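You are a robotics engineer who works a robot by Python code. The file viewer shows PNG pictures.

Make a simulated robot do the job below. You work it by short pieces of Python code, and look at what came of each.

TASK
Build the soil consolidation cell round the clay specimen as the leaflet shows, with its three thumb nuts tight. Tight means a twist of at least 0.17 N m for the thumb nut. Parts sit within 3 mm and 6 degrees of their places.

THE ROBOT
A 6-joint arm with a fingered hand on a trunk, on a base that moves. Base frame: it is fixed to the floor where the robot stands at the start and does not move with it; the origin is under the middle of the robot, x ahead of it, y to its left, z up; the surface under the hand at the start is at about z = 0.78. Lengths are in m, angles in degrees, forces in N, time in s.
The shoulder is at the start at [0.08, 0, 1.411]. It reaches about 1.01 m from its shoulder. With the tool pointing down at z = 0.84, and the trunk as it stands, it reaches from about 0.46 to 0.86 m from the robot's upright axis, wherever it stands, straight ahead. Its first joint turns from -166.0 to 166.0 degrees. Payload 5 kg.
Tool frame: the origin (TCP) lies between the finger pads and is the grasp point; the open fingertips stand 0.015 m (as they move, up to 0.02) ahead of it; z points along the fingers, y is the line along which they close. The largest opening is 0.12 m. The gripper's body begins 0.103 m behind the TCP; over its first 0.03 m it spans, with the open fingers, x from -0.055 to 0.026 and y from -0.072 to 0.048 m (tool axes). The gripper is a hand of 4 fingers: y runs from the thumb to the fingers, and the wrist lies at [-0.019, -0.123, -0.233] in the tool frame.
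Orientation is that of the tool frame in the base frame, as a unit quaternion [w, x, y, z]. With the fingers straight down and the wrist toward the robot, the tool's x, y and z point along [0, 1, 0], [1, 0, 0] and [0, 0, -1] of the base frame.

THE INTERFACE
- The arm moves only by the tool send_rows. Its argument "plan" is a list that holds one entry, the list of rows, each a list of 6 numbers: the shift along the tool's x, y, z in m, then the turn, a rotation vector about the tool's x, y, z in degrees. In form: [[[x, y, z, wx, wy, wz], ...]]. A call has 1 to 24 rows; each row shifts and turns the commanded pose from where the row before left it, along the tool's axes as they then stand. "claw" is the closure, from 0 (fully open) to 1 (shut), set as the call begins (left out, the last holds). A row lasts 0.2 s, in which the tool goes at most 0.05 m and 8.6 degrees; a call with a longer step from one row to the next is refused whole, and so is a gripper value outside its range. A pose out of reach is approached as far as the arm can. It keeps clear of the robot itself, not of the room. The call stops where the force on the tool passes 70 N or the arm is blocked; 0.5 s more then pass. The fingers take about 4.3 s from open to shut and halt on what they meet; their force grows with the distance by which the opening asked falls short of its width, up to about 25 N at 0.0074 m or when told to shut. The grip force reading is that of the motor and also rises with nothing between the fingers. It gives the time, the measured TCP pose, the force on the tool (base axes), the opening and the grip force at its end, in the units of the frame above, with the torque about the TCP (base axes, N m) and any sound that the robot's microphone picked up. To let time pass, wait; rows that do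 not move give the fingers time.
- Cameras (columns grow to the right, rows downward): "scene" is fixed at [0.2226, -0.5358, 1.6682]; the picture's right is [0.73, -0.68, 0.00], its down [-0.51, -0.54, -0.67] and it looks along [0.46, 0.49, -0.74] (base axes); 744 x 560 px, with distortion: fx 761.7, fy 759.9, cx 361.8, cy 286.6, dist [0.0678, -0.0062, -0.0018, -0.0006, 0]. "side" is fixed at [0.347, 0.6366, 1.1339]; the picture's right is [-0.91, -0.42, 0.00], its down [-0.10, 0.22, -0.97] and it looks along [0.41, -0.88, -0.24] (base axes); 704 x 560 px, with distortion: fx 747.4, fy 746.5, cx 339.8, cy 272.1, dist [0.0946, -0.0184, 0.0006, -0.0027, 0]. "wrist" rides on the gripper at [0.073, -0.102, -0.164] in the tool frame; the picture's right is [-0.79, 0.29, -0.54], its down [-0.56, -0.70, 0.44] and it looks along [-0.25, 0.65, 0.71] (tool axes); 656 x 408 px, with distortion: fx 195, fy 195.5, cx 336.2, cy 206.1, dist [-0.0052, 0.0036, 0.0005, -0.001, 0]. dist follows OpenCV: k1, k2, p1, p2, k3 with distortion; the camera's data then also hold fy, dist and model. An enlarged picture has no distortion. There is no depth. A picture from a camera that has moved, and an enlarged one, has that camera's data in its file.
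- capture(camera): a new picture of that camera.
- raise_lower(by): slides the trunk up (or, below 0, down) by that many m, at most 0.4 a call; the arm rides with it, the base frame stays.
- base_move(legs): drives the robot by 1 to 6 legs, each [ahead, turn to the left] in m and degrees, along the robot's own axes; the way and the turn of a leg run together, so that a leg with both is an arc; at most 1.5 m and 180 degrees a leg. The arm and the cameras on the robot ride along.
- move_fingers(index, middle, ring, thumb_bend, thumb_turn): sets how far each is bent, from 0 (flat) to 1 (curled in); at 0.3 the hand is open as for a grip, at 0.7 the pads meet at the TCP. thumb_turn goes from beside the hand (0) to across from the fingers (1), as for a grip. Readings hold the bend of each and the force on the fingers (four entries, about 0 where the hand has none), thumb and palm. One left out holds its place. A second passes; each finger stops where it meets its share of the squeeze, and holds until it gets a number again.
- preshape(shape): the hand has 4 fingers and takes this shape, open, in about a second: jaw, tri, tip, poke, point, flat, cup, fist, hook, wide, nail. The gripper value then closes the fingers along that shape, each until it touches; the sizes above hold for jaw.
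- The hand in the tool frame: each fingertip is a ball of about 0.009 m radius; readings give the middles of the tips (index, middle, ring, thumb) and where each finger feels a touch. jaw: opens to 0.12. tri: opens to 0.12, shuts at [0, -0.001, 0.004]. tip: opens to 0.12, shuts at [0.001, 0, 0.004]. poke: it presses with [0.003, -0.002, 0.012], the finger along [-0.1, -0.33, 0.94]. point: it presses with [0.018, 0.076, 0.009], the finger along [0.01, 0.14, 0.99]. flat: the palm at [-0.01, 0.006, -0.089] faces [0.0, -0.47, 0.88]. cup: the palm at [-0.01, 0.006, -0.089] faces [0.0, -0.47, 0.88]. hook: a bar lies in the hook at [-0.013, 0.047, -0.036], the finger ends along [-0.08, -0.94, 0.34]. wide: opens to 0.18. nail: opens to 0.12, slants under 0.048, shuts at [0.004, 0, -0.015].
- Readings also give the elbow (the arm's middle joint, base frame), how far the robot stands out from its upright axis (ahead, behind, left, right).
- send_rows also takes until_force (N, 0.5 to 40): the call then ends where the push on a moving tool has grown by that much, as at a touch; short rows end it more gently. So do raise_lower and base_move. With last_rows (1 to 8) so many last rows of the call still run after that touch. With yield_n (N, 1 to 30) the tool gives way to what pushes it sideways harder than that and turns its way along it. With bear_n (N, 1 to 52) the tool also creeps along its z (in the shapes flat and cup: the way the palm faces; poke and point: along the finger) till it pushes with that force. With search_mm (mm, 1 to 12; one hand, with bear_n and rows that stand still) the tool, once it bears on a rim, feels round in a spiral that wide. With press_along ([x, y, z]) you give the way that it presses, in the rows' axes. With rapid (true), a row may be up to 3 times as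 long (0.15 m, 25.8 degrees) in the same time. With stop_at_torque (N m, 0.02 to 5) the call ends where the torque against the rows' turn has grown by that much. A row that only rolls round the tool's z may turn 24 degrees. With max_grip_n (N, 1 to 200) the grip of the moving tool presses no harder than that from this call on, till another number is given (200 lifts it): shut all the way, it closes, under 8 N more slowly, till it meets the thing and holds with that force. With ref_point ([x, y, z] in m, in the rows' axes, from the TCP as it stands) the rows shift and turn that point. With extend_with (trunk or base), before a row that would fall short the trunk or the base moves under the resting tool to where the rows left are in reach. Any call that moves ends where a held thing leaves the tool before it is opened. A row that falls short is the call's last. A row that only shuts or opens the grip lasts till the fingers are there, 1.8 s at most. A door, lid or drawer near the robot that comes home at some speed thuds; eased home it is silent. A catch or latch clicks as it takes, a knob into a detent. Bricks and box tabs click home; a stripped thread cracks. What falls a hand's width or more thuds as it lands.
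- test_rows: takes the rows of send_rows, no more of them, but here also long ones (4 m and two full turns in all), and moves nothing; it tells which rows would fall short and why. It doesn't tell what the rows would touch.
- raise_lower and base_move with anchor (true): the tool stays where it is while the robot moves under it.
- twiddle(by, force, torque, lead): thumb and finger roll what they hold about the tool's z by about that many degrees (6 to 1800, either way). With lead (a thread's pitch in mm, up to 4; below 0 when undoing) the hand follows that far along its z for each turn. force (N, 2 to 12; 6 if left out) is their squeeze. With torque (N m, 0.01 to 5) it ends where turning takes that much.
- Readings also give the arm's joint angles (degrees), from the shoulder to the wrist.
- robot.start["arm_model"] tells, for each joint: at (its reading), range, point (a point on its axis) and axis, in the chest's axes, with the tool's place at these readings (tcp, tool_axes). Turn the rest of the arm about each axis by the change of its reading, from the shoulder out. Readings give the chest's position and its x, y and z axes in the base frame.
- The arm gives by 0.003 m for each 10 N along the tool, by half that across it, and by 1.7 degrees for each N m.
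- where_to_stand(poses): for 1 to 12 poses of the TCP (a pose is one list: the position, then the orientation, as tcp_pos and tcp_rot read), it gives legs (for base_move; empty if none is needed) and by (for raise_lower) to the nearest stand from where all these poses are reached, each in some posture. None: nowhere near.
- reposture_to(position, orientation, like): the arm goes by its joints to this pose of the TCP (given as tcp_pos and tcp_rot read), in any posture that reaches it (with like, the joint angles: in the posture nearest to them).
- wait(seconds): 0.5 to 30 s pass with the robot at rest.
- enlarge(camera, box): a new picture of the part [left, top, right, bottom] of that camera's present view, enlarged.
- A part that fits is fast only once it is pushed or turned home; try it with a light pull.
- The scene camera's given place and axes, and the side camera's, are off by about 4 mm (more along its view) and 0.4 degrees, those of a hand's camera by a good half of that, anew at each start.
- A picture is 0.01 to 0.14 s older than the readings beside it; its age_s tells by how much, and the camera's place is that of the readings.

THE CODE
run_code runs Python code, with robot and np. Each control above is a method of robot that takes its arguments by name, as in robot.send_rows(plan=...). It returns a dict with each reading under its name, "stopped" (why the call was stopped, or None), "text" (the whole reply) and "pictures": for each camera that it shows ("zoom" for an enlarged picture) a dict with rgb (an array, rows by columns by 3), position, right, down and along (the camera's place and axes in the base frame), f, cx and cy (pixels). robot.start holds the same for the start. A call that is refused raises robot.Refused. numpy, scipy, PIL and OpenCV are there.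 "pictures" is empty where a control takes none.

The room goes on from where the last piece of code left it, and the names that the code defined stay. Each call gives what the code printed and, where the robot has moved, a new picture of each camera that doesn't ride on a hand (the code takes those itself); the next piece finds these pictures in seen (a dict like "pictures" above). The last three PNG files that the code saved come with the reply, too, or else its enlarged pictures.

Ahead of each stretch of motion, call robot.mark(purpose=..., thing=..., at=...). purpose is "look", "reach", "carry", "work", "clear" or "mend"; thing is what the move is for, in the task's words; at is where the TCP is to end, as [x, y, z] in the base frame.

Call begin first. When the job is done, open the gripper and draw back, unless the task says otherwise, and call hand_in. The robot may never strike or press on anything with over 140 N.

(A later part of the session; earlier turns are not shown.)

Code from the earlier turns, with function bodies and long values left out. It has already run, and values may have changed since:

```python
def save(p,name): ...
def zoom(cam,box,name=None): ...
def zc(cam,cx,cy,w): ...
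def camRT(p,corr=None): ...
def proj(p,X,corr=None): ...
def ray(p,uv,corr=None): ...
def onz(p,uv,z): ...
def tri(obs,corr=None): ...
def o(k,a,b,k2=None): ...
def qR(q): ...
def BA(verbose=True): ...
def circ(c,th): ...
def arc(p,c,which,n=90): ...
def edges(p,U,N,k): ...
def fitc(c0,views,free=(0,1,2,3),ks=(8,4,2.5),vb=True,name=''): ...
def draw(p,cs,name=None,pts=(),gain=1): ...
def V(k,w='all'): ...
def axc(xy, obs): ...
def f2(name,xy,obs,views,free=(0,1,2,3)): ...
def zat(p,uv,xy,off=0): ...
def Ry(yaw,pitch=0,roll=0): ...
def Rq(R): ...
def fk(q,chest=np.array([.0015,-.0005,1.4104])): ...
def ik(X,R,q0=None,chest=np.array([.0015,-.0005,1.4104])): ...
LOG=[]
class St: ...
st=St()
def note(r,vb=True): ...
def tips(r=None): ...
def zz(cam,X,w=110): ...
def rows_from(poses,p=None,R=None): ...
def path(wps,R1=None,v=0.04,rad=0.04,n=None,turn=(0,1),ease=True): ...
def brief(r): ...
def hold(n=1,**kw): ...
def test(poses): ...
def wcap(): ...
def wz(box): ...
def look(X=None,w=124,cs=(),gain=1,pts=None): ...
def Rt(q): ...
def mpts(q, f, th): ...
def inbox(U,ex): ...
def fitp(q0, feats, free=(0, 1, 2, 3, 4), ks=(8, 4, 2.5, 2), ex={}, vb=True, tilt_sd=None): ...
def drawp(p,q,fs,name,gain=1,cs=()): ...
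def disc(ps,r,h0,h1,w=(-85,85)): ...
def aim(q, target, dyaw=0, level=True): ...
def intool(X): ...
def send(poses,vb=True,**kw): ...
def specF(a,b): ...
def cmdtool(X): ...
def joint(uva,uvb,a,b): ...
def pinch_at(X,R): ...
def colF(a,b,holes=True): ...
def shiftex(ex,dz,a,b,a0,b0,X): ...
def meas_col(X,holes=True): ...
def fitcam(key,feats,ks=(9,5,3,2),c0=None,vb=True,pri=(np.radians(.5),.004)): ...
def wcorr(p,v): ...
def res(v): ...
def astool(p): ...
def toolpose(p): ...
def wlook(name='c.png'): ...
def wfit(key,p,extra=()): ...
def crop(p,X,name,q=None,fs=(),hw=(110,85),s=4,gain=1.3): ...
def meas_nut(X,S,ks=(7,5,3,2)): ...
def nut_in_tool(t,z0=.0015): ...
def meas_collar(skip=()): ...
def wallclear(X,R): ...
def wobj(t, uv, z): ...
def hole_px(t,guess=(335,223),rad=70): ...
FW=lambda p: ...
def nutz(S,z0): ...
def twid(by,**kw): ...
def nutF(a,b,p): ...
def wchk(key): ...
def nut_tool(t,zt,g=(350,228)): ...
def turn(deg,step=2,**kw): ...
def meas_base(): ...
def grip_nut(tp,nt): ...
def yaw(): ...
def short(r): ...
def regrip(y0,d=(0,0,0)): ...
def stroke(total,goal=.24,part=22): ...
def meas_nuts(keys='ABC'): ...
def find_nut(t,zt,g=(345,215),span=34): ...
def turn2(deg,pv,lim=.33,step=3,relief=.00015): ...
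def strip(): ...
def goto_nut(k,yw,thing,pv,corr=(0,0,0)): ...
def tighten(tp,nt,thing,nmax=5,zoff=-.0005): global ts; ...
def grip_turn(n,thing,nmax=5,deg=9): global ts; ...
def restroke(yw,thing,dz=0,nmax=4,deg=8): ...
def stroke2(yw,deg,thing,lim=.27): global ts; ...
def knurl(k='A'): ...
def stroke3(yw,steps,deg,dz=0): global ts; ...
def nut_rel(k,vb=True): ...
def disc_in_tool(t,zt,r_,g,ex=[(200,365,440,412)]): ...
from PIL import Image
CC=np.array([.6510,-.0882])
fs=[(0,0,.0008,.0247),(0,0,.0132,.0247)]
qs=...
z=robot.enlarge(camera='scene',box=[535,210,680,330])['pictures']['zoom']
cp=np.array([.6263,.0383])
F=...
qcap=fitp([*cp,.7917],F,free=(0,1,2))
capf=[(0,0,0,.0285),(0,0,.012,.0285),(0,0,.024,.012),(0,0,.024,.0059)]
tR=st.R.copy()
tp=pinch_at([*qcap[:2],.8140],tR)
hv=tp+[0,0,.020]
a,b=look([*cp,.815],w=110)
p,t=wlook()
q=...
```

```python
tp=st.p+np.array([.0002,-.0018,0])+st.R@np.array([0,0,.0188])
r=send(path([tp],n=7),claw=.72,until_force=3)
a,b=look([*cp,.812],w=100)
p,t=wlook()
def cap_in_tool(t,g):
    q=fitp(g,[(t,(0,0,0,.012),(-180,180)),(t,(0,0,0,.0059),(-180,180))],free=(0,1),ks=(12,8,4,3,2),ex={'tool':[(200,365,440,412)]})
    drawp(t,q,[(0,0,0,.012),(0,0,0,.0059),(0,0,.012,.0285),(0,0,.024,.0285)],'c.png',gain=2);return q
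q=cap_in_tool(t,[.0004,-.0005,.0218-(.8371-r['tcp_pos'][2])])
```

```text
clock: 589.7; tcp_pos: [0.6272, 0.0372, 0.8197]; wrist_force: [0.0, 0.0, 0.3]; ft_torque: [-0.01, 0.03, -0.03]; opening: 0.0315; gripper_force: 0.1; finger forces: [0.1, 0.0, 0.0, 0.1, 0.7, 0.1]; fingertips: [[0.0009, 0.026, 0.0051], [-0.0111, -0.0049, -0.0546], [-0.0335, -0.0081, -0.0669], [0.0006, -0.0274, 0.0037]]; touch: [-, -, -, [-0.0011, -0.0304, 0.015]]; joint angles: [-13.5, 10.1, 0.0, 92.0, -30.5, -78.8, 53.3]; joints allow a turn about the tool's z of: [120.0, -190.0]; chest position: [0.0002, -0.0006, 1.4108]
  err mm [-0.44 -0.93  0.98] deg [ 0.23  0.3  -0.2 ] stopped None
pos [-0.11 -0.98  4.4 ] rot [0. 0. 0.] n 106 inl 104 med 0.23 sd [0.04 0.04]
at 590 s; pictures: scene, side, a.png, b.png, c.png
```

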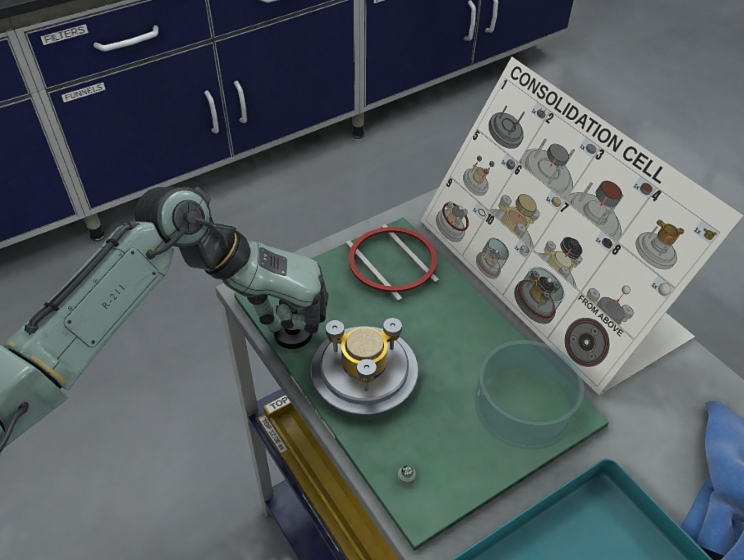

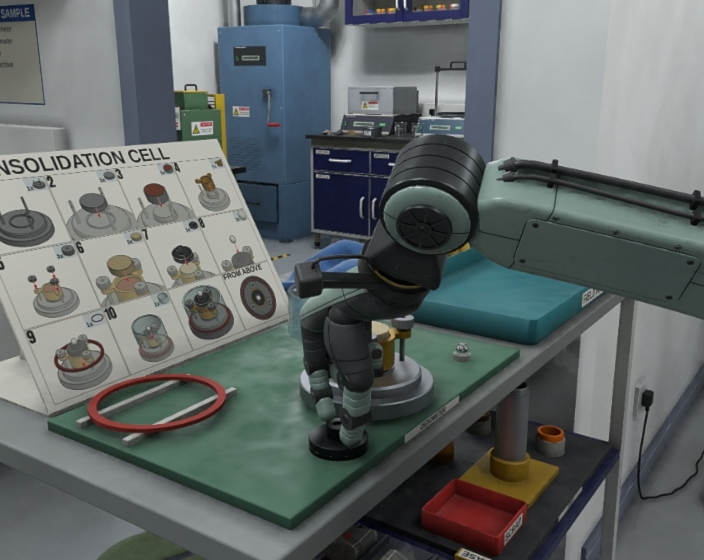

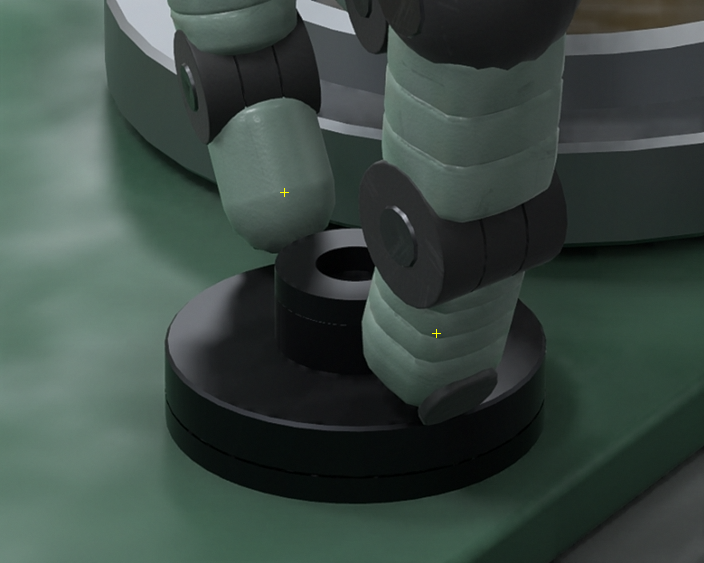

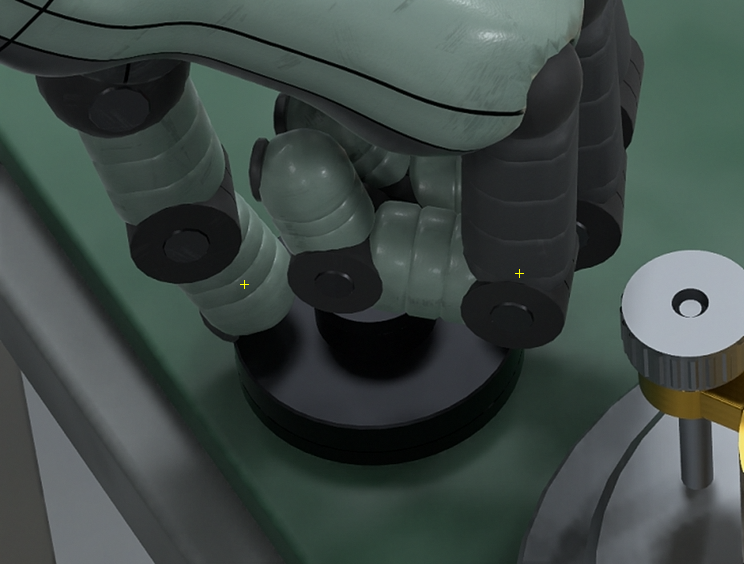

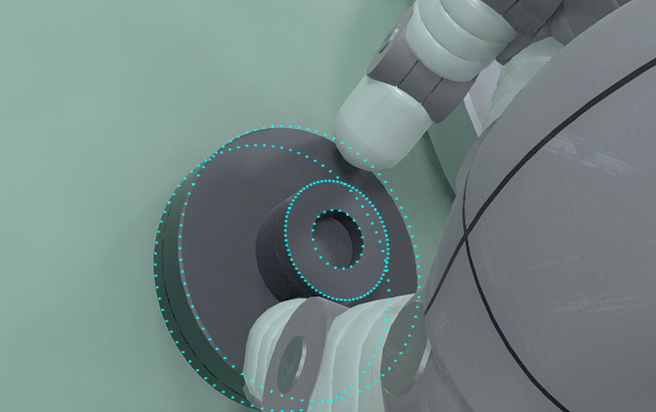

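```python
tR=Ry(-40,-.2)
r=send([(st.p.copy(),tR)]*7,claw=1.0,max_grip_n=10)
a,b=look([*cp,.812],w=100,gain=1.5)
p,t=wlook();q=cap_in_tool(t,[.0004,-.0005,.004])
```

```text
clock: 591.6; tcp_pos: [0.6268, 0.0375, 0.8198]; wrist_force: [-0.4, 0.5, 0.8]; mean force: [0.16, 0.03, 0.58]; ft_torque: [-0.01, -0.04, -0.02]; opening: 0.0205; gripper_force: 3.9; finger forces: [3.6, 0.1, 0.0, 0.0, 3.4, 0.2]; fingertips: [[0.0022, 0.017, 0.005], [-0.0113, -0.004, -0.0666], [-0.0328, -0.0059, -0.0758], [0.0001, -0.0223, 0.003]]; touch: [[-0.0001, 0.0106, 0.0049], -, -, [0.0009, -0.0136, 0.0047]]; joint angles: [-13.1, 10.4, 0.0, 92.0, -29.5, -79.5, 52.8]; joints allow a turn about the tool's z of: [110.0, -180.0]; chest position: [0.0001, -0.0006, 1.4108]
  err mm [-0.84 -0.63  1.08] deg [-0.03 -0.05 -0.2 ] stopped None
pos [-0.39 -0.07  4.  ] rot [0. 0. 0.] n 95 inl 90 med 0.26 sd [0.05 0.05]
at 592 s; pictures: scene, side, a.png, b.png, c.png
```

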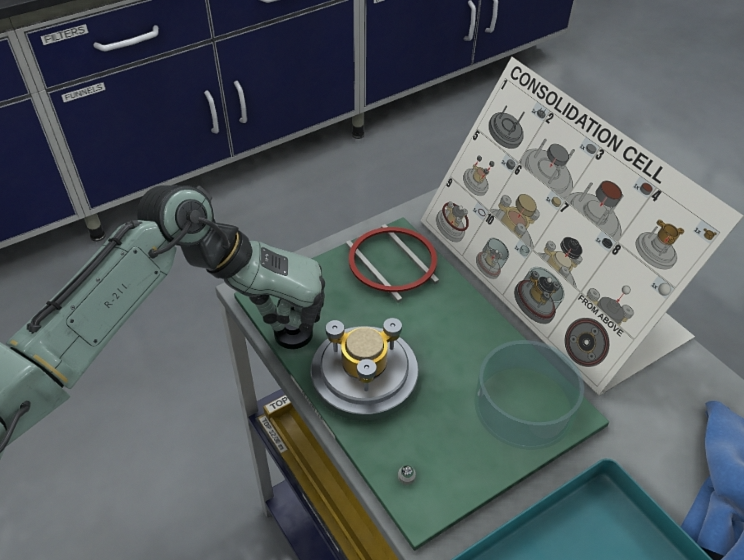

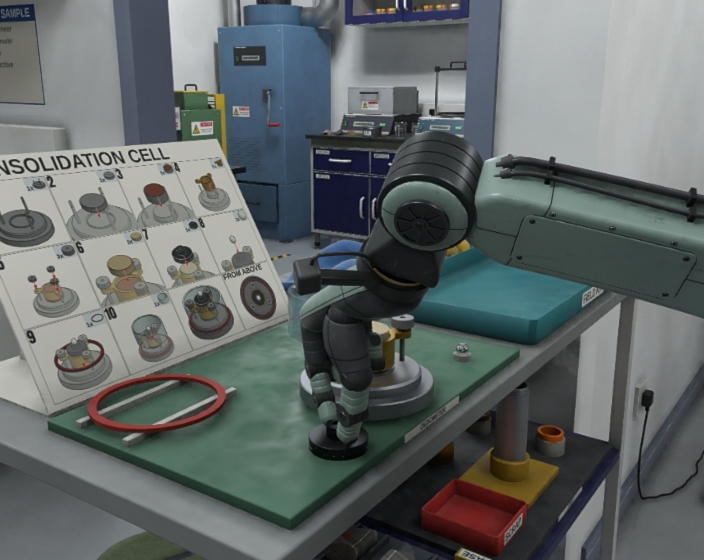

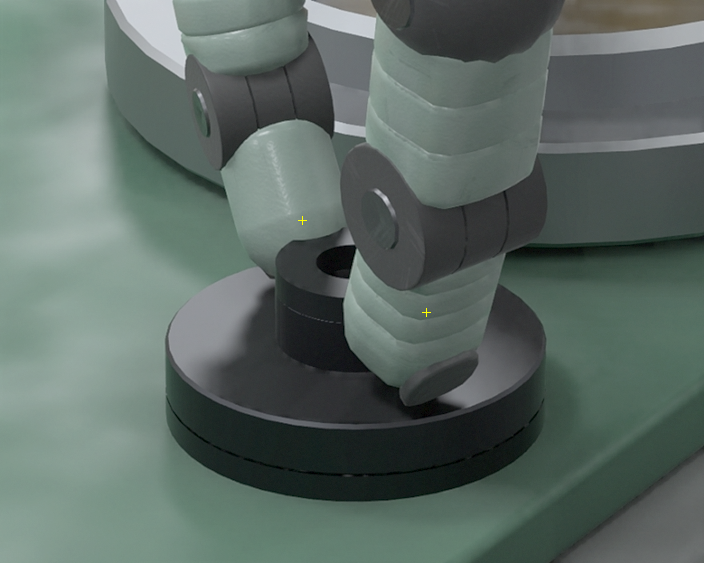

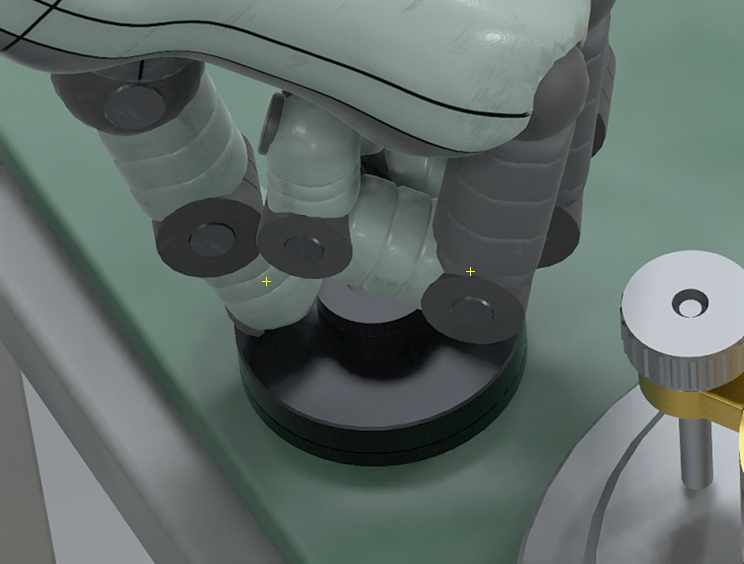

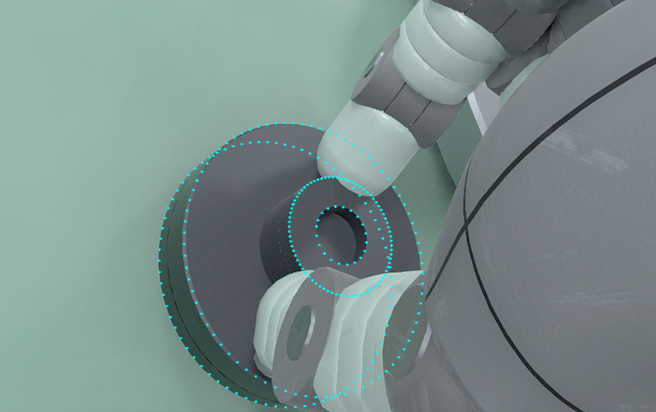

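```python
robot.mark(purpose='carry',thing='loading cap',at=[.652,-.089,.893])
r=send(path([st.p+[0,0,.006]],n=4))
a,b=look([*cp,.814],w=100,gain=1.5)
def capF(a,b):
    F=[]
    for p_ in (a,b): F+=[(p_,(0,0,0,.0285),(-85,85)),(p_,(0,0,.0115,.0285),(-110,110)),(p_,(0,.011,.0285),'L'),(p_,(0,.011,.0285),'R')]
    return F
qk=fitp([*cp,.7965],capF(a,b),ks=(12,8,4,3,2))
drawp(a,qk,capf,'a.png',gain=1.5)
p,t=wlook();q=cap_in_tool(t,[.0004,-.0005,.004])
```

```text
clock: 592.9; tcp_pos: [0.6276, 0.0369, 0.8259]; wrist_force: [0.1, -0.2, -1.2]; ft_torque: [0.0, -0.02, 0.01]; opening: 0.0205; gripper_force: 6.5; finger forces: [3.1, 0.0, 0.1, 0.0, 3.1, 0.0]; fingertips: [[0.0009, 0.0182, 0.0051], [-0.0113, -0.004, -0.0666], [-0.0328, -0.0059, -0.0758], [0.0017, -0.0214, 0.0029]]; touch: [[0.0, 0.0106, 0.0054], -, -, [0.0016, -0.0131, 0.0039]]; joint angles: [-13.1, 10.5, 0.0, 92.9, -29.4, -80.3, 52.3]; joints allow a turn about the tool's z of: [120.0, -190.0]; chest position: [0.0002, -0.0006, 1.4108]
  err mm [-0.04 -1.23  1.18] deg [-0.03 -0.05 -0.1 ] stopped None
pos [626.97  38.81 797.07] rot [ 2.12 -0.26  0.  ] n 275 inl 256 med 0.26 sd [0.03 0.05 0.04 0.11 0.1 ]
pos [ 0.03 -0.43  4.  ] rot [0. 0. 0.] n 96 inl 76 med 0.27 sd [0.05 0.06]
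at 593 s; pictures: scene, side, b.png, a.png, c.png
```

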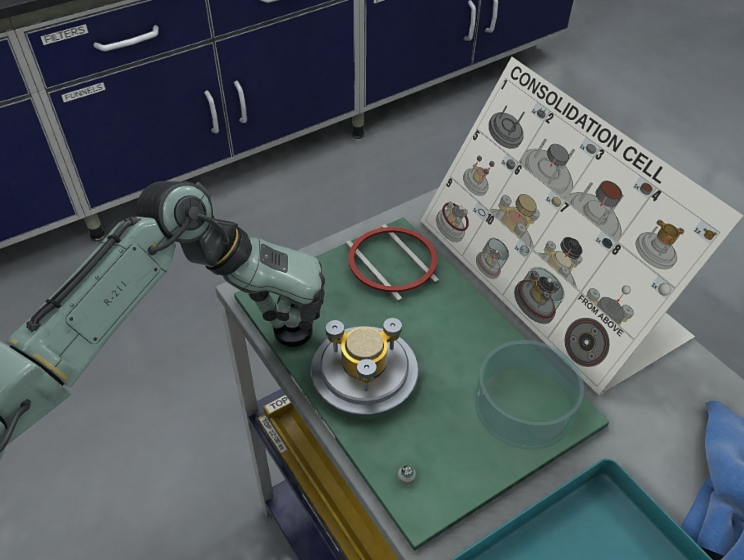

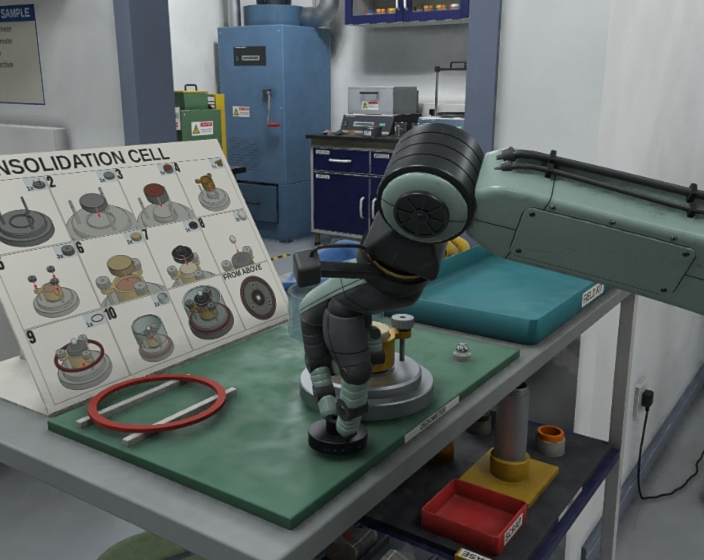

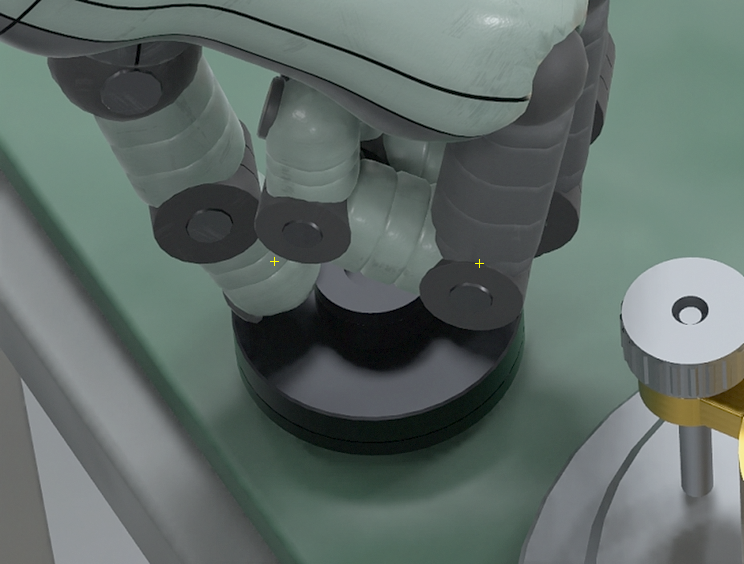

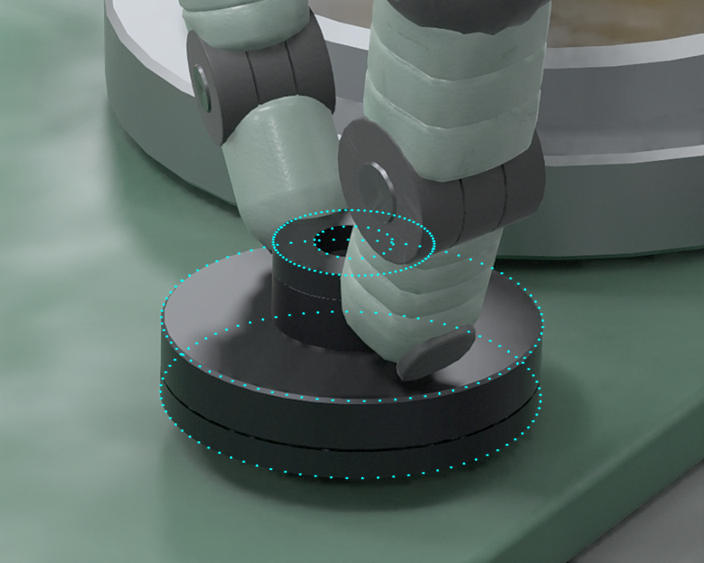

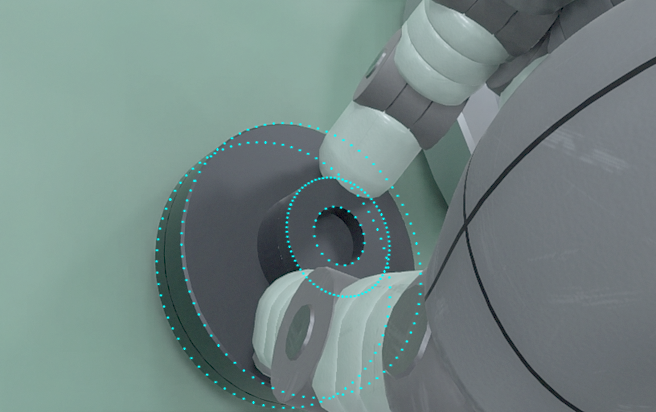

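```python
r=note(robot.wait(seconds=1.5),False);brief(r)
a,b=look([*cp,.814],w=100,gain=1.5)
qk2=fitp(qk,capF(a,b),ks=(8,4,3,2))
drawp(a,qk2,capf,'a.png',gain=1.5)
p,t=wlook();q=cap_in_tool(t,[.0004,-.0005,.004])
```

```text
clock: 594.4; tcp_pos: [0.627, 0.0375, 0.8271]; wrist_force: [1.1, -0.3, 2.1]; mean force: [0.35, -0.16, 1.36]; ft_torque: [0.01, 0.0, 0.01]; opening: 0.0161; gripper_force: 9.8; finger forces: [5.3, 0.0, 0.1, 0.1, 4.7, 0.1]; fingertips: [[0.003, 0.0101, 0.0028], [-0.0104, -0.0031, -0.0688], [-0.0336, -0.0061, -0.0769], [0.0002, -0.0123, 0.0013]]; touch: [[-0.0002, 0.0097, 0.0111], -, -, [-0.0021, -0.0127, 0.0124]]; joint angles: [-13.1, 10.5, 0.0, 93.0, -29.4, -80.4, 52.2]; chest position: [0.0, -0.0007, 1.4108]
  err mm [-0.64 -0.63  2.38] deg [ 0.02 -0.15 -0.2 ] stopped None
pos [625.96  38.14 796.15] rot [0.27 0.11 0.  ] n 179 inl 128 med 0.38 sd [0.05 0.08 0.08 0.2  0.21]
pos [-0.18 -2.65  4.  ] rot [0. 0. 0.] n 43 inl 25 med 0.72 sd [0.15 0.11]
at 594 s; pictures: scene, side, b.png, a.png, c.png
```

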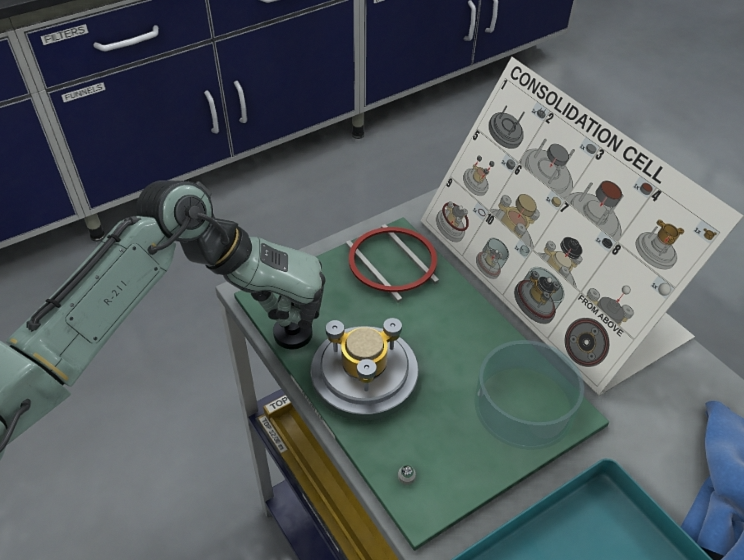

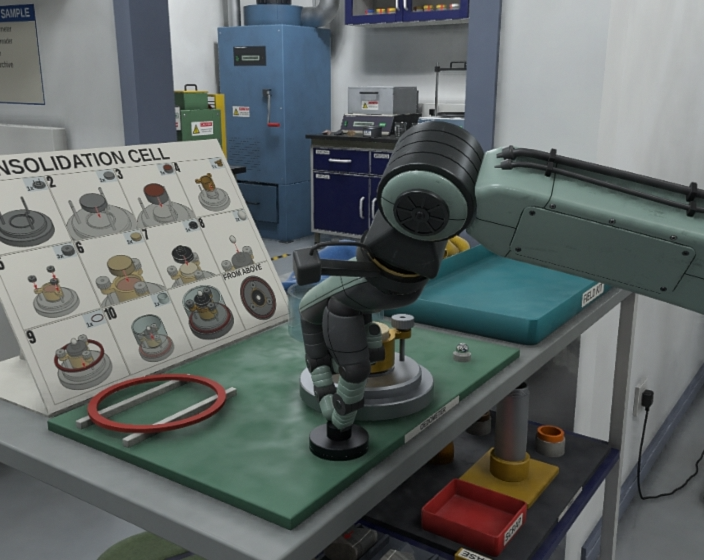

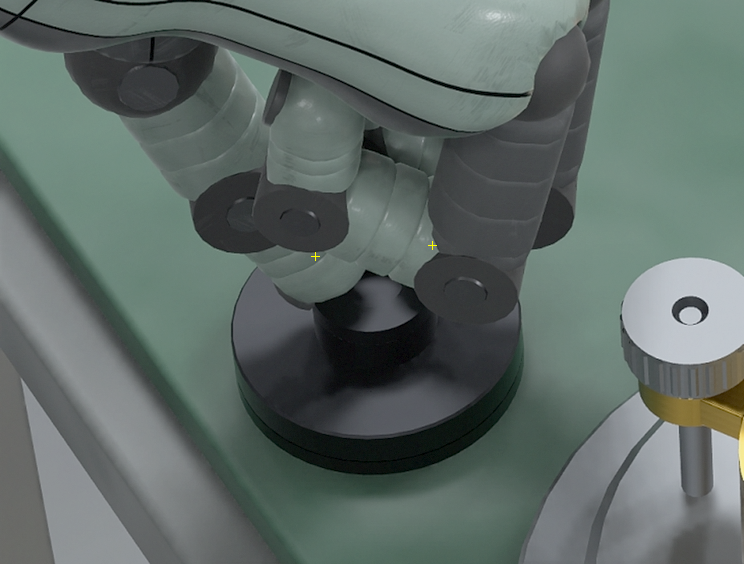

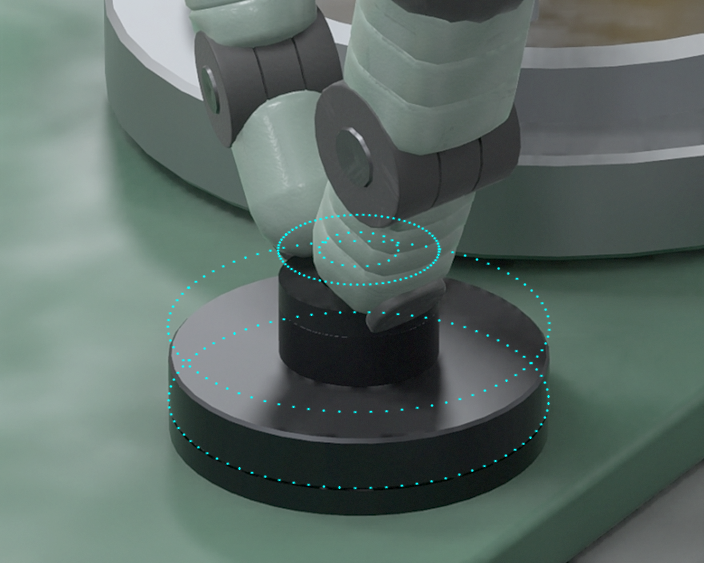

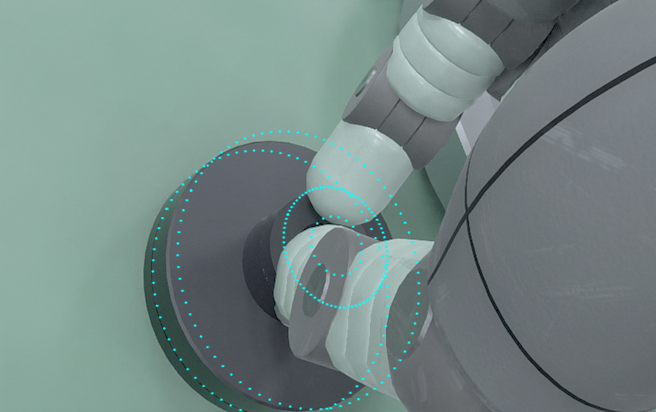

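```python
print(set(l.get('shape') for l in LOG))
import re
rows=[]
for l in LOG:
    if 'touch' in l:
        tt=[x for x in l['text'].split('\n') if x.startswith('touch')][0]
        print(l['clock'],l['shape'],'z',l['tcp_pos'][2],'op',l['opening'],'g',l['gripper_force'],l['finger forces'][0],l['finger forces'][4],l['fingertips'][0],l['fingertips'][3],tt[6:]) if len(rows)<70 else None
        rows.append(l)
print(len(rows))
```

```text
g 8.2 6.9 6.5 [0.0009, 0.0184, 0.0044] [0.0013, -0.0189, 0.0029]  [[0.001, 0.014, 0.0049], -, -, [0.0012, -0.0106, 0.0035]]
246.9 tip z 0.8085 op 0.0201 g 7.8 8.2 7.2 [0.0016, 0.0171, 0.0056] [0.0005, -0.0211, 0.0038]  [[0.0023, 0.012, 0.0058], -, -, [0.0008, -0.0133, 0.003]]
250.3 tip z 0.8952 op 0.0194 g 7.9 7.2 7.2 [0.0016, 0.0171, 0.0056] [0.0012, -0.021, 0.0037]  [[0.0007, 0.0112, 0.0044], -, -, [0.0017, -0.0128, 0.0029]]
251.6 tip z 0.8915 op 0.0183 g 8.0 6.8 6.7 [0.0014, 0.018, 0.0038] [0.0013, -0.0203, 0.0035]  [[0.0006, 0.0124, 0.0048], -, -, [0.0012, -0.0125, 0.0034]]
254.4 tip z 0.8822 op 0.0183 g 7.6 6.4 8.4 [0.0014, 0.018, 0.0038] [0.001, -0.0206, 0.0036]  [[0.0017, 0.0113, 0.0047], -, -, [0.0004, -0.0127, 0.0028]]
352.8 tip z 0.8728 op 0.0164 g 24.7 24.7 25.7 [0.0025, 0.0166, 0.0046] [-0.0001, -0.0191, 0.0032]  [[0.0002, 0.0105, 0.0051], -, -, [-0.0001, -0.0124, 0.0031]]
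355.3 tip z 0.8733 op 0.0161 g 25.0 22.9 25.6 [0.0025, 0.0166, 0.0046] [-0.0005, -0.02, 0.004]  [[0.0012, 0.0114, 0.0051], -, -, [-0.0003, -0.0123, 0.004]]
357.8 tip z 0.8731 op 0.0163 g 24.3 23.0 27.2 [0.0025, 0.0166, 0.0046] [0.0001, -0.0201, 0.0032]  [[0.0015, 0.0108, 0.0055], -, -, [0.0009, -0.0135, 0.0041]]
369.2 tip z 0.8731 op 0.0164 g 24.9 25.4 23.5 [0.0019, 0.0155, 0.0049] [-0.0021, -0.021, 0.0026]  [[0.0008, 0.0083, 0.0051], -, -, [-0.0001, -0.0152, 0.003]]
371.6 tip z 0.8744 op 0.0154 g 23.9 19.6 21.1 [0.0024, 0.0158, 0.0046] [-0.0001, -0.0211, 0.0027]  [[0.0019, 0.0092, 0.0051], -, -, [0.0006, -0.0138, 0.0023]]
378.6 tip z 0.8734 op 0.0152 g 24.9 24.5 23.6 [0.0016, 0.016, 0.0048] [0.0, -0.0203, 0.0026]  [[0.0016, 0.0101, 0.0043], -, -, [0.0004, -0.0139, 0.0029]]
385.7 tip z 0.8748 op 0.0172 g 24.7 23.3 23.6 [0.0041, 0.0164, 0.0045] [-0.0031, -0.0197, 0.0032]  [[0.0024, 0.0101, 0.0049], -, -, [-0.0015, -0.0133, 0.0031]]
387.4 tip z 0.876 op 0.0163 g 24.8 22.7 23.6 [0.0017, 0.0162, 0.005] [-0.0004, -0.0193, 0.0029]  [[0.0016, 0.011, 0.0052], -, -, [-0.0003, -0.0134, 0.0035]]
389.0 tip z 0.8749 op 0.0158 g 24.7 23.8 23.3 [0.0017, 0.0162, 0.005] [-0.0004, -0.0193, 0.0029]  [[0.0017, 0.0111, 0.0053], -, -, [-0.0003, -0.0131, 0.0029]]
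390.6 tip z 0.8741 op 0.0159 g 25.2 24.0 25.0 [0.0017, 0.0162, 0.005] [-0.0001, -0.0193, 0.003]  [[0.0014, 0.0116, 0.0052], -, -, [0.0012, -0.0133, 0.0025]]
396.3 tip z 0.8732 op 0.0176 g 25.0 22.3 21.4 [0.0036, 0.017, 0.0048] [-0.0005, -0.0189, 0.003]  [[0.003, 0.0124, 0.0045], -, -, [0.0015, -0.0112, 0.0037]]
398.6 tip z 0.8749 op 0.0165 g 24.2 24.3 24.9 [0.0036, 0.017, 0.0048] [-0.0007, -0.0191, 0.0029]  [[0.0021, 0.0122, 0.0053], -, -, [0.0003, -0.0115, 0.003]]
400.8 tip z 0.8747 op 0.0148 g 25.0 27.2 20.7 [0.0087, 0.0125, 0.0044] [-0.0071, -0.0167, 0.0022]  [[0.005, 0.008, 0.0039], -, -, [-0.0062, -0.0103, 0.0021]]
403.7 tip z 0.8754 op 0.0369 g 0.0 0.0 0.7 [0.0, 0.0263, 0.0051] [-0.0018, -0.028, 0.0026]  [-, -, -, [0.0038, -0.0321, 0.0155]]
415.9 tri z 0.8747 op 0.0132 g 25.2 14.2 19.9 [0.0119, 0.0177, 0.0051] [-0.0022, -0.0165, 0.0031]  [[0.0102, 0.013, 0.0051], [-0.0068, 0.0063, 0.0039], -, [0.0015, -0.0105, 0.0031]]
416.9 tri z 0.8743 op 0.0132 g 25.1 13.5 22.2 [0.0125, 0.0169, 0.0036] [-0.0043, -0.0156, 0.0028]  [[0.0084, 0.0111, 0.0041], [-0.0071, 0.007, 0.0033], -, [-0.0004, -0.0099, 0.0027]]
418.0 tri z 0.876 op 0.0123 g 25.1 17.3 24.4 [0.0108, 0.0178, 0.0058] [-0.0033, -0.0159, 0.0029]  [[0.0065, 0.0137, 0.0049], [-0.0071, 0.0076, 0.0041], -, [-0.0012, -0.0101, 0.0026]]
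418.9 tri z 0.8751 op 0.0122 g 25.4 14.9 23.6 [0.0095, 0.0185, 0.0058] [-0.0019, -0.0162, 0.0024]  [[0.0093, 0.0128, 0.0051], [-0.0059, 0.0084, 0.004], -, [-0.0005, -0.01, 0.0031]]
419.8 tri z 0.8739 op 0.0125 g 24.5 18.8 24.6 [0.0119, 0.0191, 0.0052] [-0.0026, -0.0149, 0.0021]  [[0.0107, 0.0122, 0.0044], [-0.006, 0.0041, 0.0013], -, [0.0015, -0.0094, 0.002]]
420.8 tri z 0.8744 op 0.0112 g 25.1 19.9 24.3 [0.0113, 0.0191, 0.0047] [-0.0026, -0.0149, 0.0021]  [[0.0093, 0.0137, 0.0041], [-0.0062, 0.0042, 0.0023], -, [0.0009, -0.008, 0.0017]]
421.8 tri z 0.8742 op 0.0117 g 25.4 20.3 26.6 [0.0119, 0.018, 0.0036] [-0.0026, -0.0149, 0.0021]  [[0.0091, 0.0125, 0.0043], [-0.0062, 0.0049, 0.0033], -, [0.001, -0.0087, 0.0028]]
430.5 tri z 0.8747 op 0.0153 g 23.9 11.4 19.7 [0.011, 0.0141, 0.0051] [0.0002, -0.0167, 0.0029]  [[0.0063, 0.0109, 0.0042], [-0.0075, 0.0132, 0.0049], -, [0.0004, -0.0101, 0.003]]
431.7 tri z 0.8753 op 0.0146 g 25.2 13.6 20.9 [0.0105, 0.0149, 0.0036] [-0.0016, -0.0168, 0.0022]  [[0.0064, 0.0115, 0.0037], [-0.0088, 0.0132, 0.0046], -, [-0.0015, -0.0101, 0.0036]]
432.8 tri z 0.8749 op 0.0148 g 25.4 11.4 18.8 [0.0108, 0.0117, 0.0047] [0.0024, -0.0161, 0.0034]  [[0.0055, 0.0087, 0.0037], [-0.0089, 0.013, 0.0054], -, [-0.0006, -0.009, 0.0026]]
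433.7 tri z 0.8737 op 0.0149 g 24.9 9.5 21.6 [0.0098, 0.011, 0.0025] [-0.0012, -0.0162, 0.0028]  [[0.0057, 0.0073, 0.003], [-0.0098, 0.014, 0.0054], -, [-0.0028, -0.009, 0.003]]
434.7 tri z 0.8742 op 0.0136 g 24.6 5.0 17.2 [0.0103, 0.0088, 0.003] [0.0036, -0.0128, 0.0019]  [[0.0051, 0.0053, 0.0032], [-0.0099, 0.014, 0.0047], -, [0.0012, -0.0074, 0.0019]]
435.7 tri z 0.8748 op 0.0125 g 25.3 4.3 20.8 [0.0109, 0.006, 0.0031] [0.003, -0.0139, 0.0029]  [[0.0038, 0.0032, 0.0026], [-0.0083, 0.0148, 0.0042], -, [-0.0015, -0.0084, 0.0017]]
442.1 tri z 0.875 op 0.0155 g 22.5 11.3 17.7 [0.0105, 0.0147, 0.0055] [-0.0008, -0.0183, 0.0027]  [[0.0082, 0.0101, 0.0048], [-0.0072, 0.0098, 0.0054], -, [-0.0004, -0.011, 0.0035]]
443.2 tri z 0.8742 op 0.0147 g 24.3 15.1 21.8 [0.0121, 0.0151, 0.0043] [-0.003, -0.0173, 0.002]  [[0.0081, 0.0111, 0.0044], [-0.0087, 0.0111, 0.0038], -, [-0.0005, -0.0104, 0.0019]]
444.3 tri z 0.8741 op 0.0145 g 25.1 18.1 23.9 [0.0112, 0.0141, 0.0039] [-0.0043, -0.0168, 0.0015]  [[0.008, 0.011, 0.0051], [-0.0075, 0.0104, 0.0039], -, [-0.0004, -0.0109, 0.0016]]
444.7 tri z 0.8741 op 0.0138 g 25.7 18.5 24.4 [0.0112, 0.0141, 0.0039] [-0.0043, -0.0168, 0.0015]  [[0.0082, 0.0106, 0.0045], [-0.0083, 0.0101, 0.0033], -, [-0.0011, -0.0112, 0.002]]
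455.7 tri z 0.8749 op 0.0173 g 18.0 6.4 15.5 [0.0115, 0.0165, 0.004] [0.0011, -0.0175, 0.003]  [[0.007, 0.013, 0.0035], [-0.0064, 0.0125, 0.0053], -, [-0.0008, -0.0096, 0.0031]]
456.8 tri z 0.8747 op 0.0174 g 25.0 8.8 17.7 [0.0117, 0.0157, 0.0037] [-0.0004, -0.0168, 0.003]  [[0.0066, 0.0119, 0.0037], [-0.0071, 0.0116, 0.006], -, [-0.0019, -0.0098, 0.0034]]
458.0 tri z 0.8759 op 0.0154 g 25.1 11.7 21.8 [0.0114, 0.0151, 0.0035] [-0.0016, -0.0167, 0.003]  [[0.0081, 0.011, 0.0038], [-0.009, 0.0106, 0.0056], -, [-0.0014, -0.0098, 0.0034]]
458.9 tri z 0.876 op 0.0157 g 24.9 12.4 22.6 [0.0114, 0.0167, 0.0043] [-0.001, -0.016, 0.0032]  [[0.008, 0.0107, 0.0044], [-0.009, 0.0124, 0.005], -, [-0.0009, -0.0083, 0.003]]
459.8 tri z 0.8761 op 0.0156 g 24.7 8.5 22.7 [0.0117, 0.0149, 0.0039] [-0.0015, -0.0171, 0.0034]  [[0.0072, 0.011, 0.0039], [-0.0115, 0.0129, 0.0087], -, [-0.0021, -0.0098, 0.0029]]
460.9 tri z 0.8751 op 0.015 g 25.1 11.5 21.4 [0.0111, 0.0145, 0.0041] [-0.0023, -0.0169, 0.0028]  [[0.0071, 0.0106, 0.005], [-0.0109, 0.0144, 0.0099], -, [-0.0023, -0.01, 0.0033]]
466.6 tri z 0.8755 op 0.0173 g 23.1 9.6 18.2 [0.0108, 0.0166, 0.0039] [-0.0003, -0.0177, 0.0034]  [[0.0078, 0.0122, 0.0044], [-0.008, 0.0093, 0.0042], -, [0.0001, -0.0117, 0.0027]]
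467.5 tri z 0.8757 op 0.0167 g 24.7 10.1 21.4 [0.0111, 0.0163, 0.0036] [-0.0007, -0.0188, 0.0033]  [[0.0088, 0.0107, 0.0044], [-0.0084, 0.0101, 0.0044], -, [-0.0017, -0.0112, 0.0035]]
468.3 tri z 0.8755 op 0.0164 g 25.0 11.5 21.8 [0.0111, 0.0163, 0.0036] [-0.0024, -0.0171, 0.0025]  [[0.0083, 0.0114, 0.0041], [-0.0081, 0.0105, 0.0044], -, [-0.0018, -0.0108, 0.0031]]
469.2 tri z 0.8752 op 0.0163 g 24.9 15.5 21.3 [0.0117, 0.0167, 0.0038] [-0.0024, -0.0171, 0.0025]  [[0.0088, 0.0119, 0.0032], [-0.0079, 0.0092, 0.0037], -, [-0.0015, -0.0104, 0.002]]
470.0 tri z 0.8768 op 0.0163 g 24.6 14.7 21.8 [0.0117, 0.0167, 0.0038] [-0.0024, -0.0171, 0.0025]  [[0.0078, 0.0121, 0.0042], [-0.0075, 0.0084, 0.0034], -, [-0.0008, -0.0103, 0.0015]]
121
at 594 s; pictures: none, as the robot has not moved
```

```python
robot.mark(purpose='mend',thing='loading cap',at=[*st.p[:2],.818])
r=hold(2,claw=.785)
a,b=look([*cp,.812],w=100,gain=1.5)
qk=fitp([*cp,.7917],capF(a,b),free=(0,1,2),ks=(8,4,3,2))
p,t=wlook();q=cap_in_tool(t,[.0004,-.0005,r['tcp_pos'][2]-.8155])
```

```text
clock: 595.7; tcp_pos: [0.6271, 0.0373, 0.8259]; wrist_force: [0.1, 0.6, 0.4]; mean force: [0.34, -0.53, 1.08]; ft_torque: [0.0, 0.03, 0.03]; opening: 0.0269; gripper_force: 0.1; finger forces: [0.0, 0.0, 0.1, 0.0, 0.1, 0.0]; fingertips: [[0.001, 0.0225, 0.0059], [-0.0112, -0.0038, -0.0563], [-0.0323, -0.0073, -0.0645], [0.0003, -0.0235, 0.0039]]; joint angles: [-13.1, 10.5, 0.0, 92.9, -29.4, -80.3, 52.3]; joints allow a turn about the tool's z of: [120.0, -190.0]; chest position: [0.0002, -0.0006, 1.4108]
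  err mm [-0.54 -0.83  1.18] deg [ 0.07  0.   -0.2 ] stopped None
pos [625.93  38.02 791.75] rot [0. 0. 0.] n 259 inl 239 med 0.25 sd [0.03 0.03 0.03]
pos [-0.83 -0.36 10.4 ] rot [0. 0. 0.] n 100 inl 93 med 0.3 sd [0.06 0.05]
at 596 s; pictures: scene, side, a.png, b.png, c.png
```

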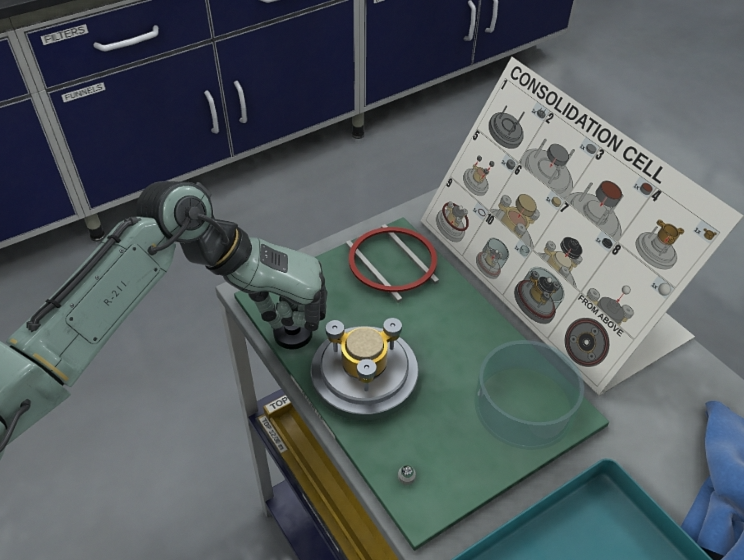

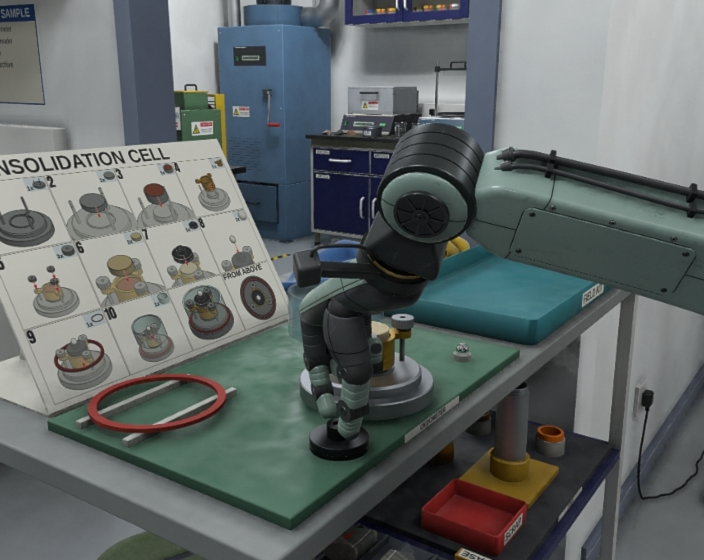

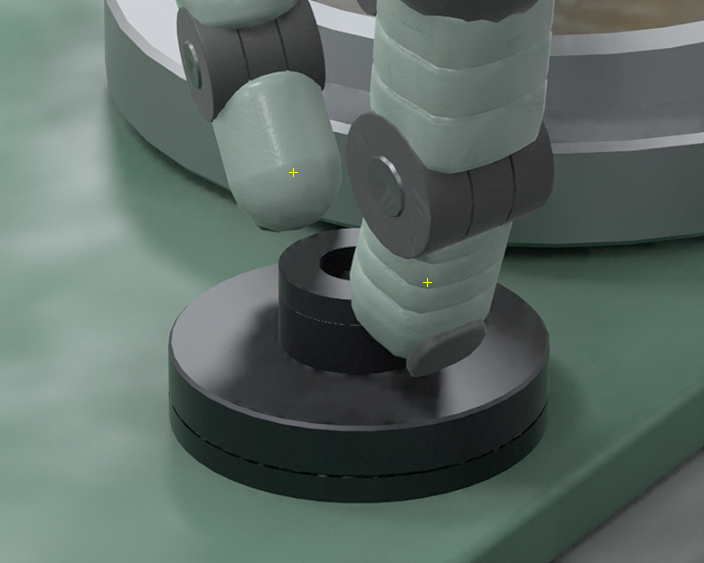

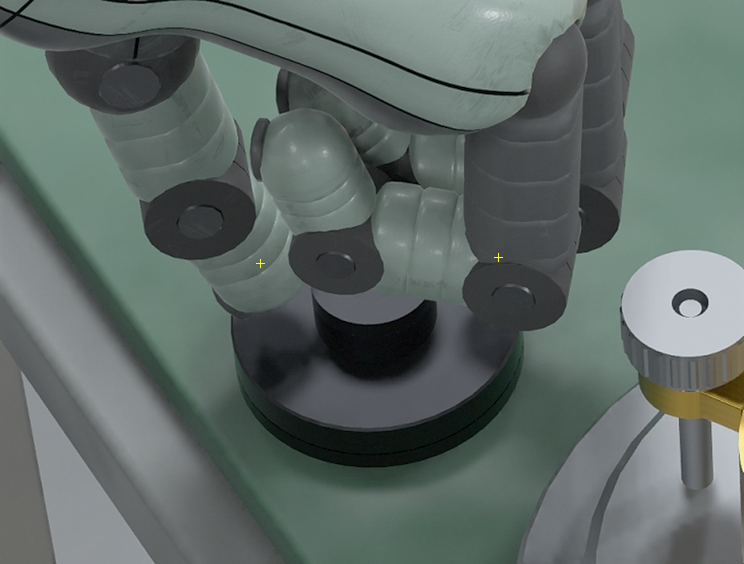

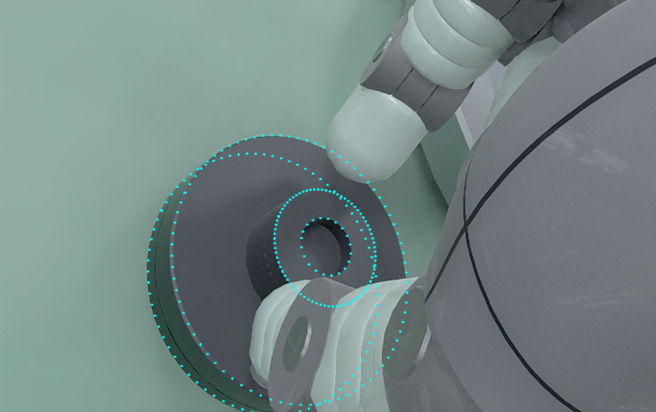

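```python
tR=Ry(-40,.8)
p1=st.p+st.R@np.array([-.0008,0,.004]); tp=p1+[0,0,-.0055]
r=send(path([p1,tp],tR,n=6,rad=.001,turn=(0,.5),ease=False),until_force=4)
a,b=look([*cp,.812],w=100,gain=1.5)
p,t=wlook();q=cap_in_tool(t,[.0004,-.0005,r['tcp_pos'][2]-.8155])
```

```text
clock: 597.5; tcp_pos: [0.6273, 0.0365, 0.8203]; wrist_force: [-0.8, 1.3, 1.9]; ft_torque: [0.0, -0.04, 0.05]; opening: 0.0226; gripper_force: 0.0; finger forces: [2.5, 0.0, 0.1, 0.0, 0.2, 0.0]; fingertips: [[0.0007, 0.0205, 0.0054], [-0.0112, -0.0038, -0.0563], [-0.0323, -0.0073, -0.0645], [0.0003, -0.0235, 0.0039]]; touch: [[0.0044, 0.0238, 0.016], -, -, [0.0016, -0.0144, 0.0047]]; joint angles: [-12.6, 10.7, 0.0, 92.0, -28.6, -80.0, 52.1]; joints allow a turn about the tool's z of: [110.0, -180.0]; chest position: [-0.0006, 0.0003, 1.4107]; stopped in row 6: the force on the tool changed by as much as was asked; the commanded pose now lies on the row's line, as far along as the tool got
  err mm [ 0.17 -1.01  1.89] deg [ 0.01 -0.11 -0.2 ] stopped stopped in row 6: the force on the tool changed by as much as was asked; the commanded pose now lies on the row's line, as far along as the tool got
pos [ 0.12 -0.8   4.8 ] rot [0. 0. 0.] n 97 inl 74 med 0.44 sd [0.05 0.06]
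at 598 s; pictures: scene, side, a.png, b.png, c.png
```

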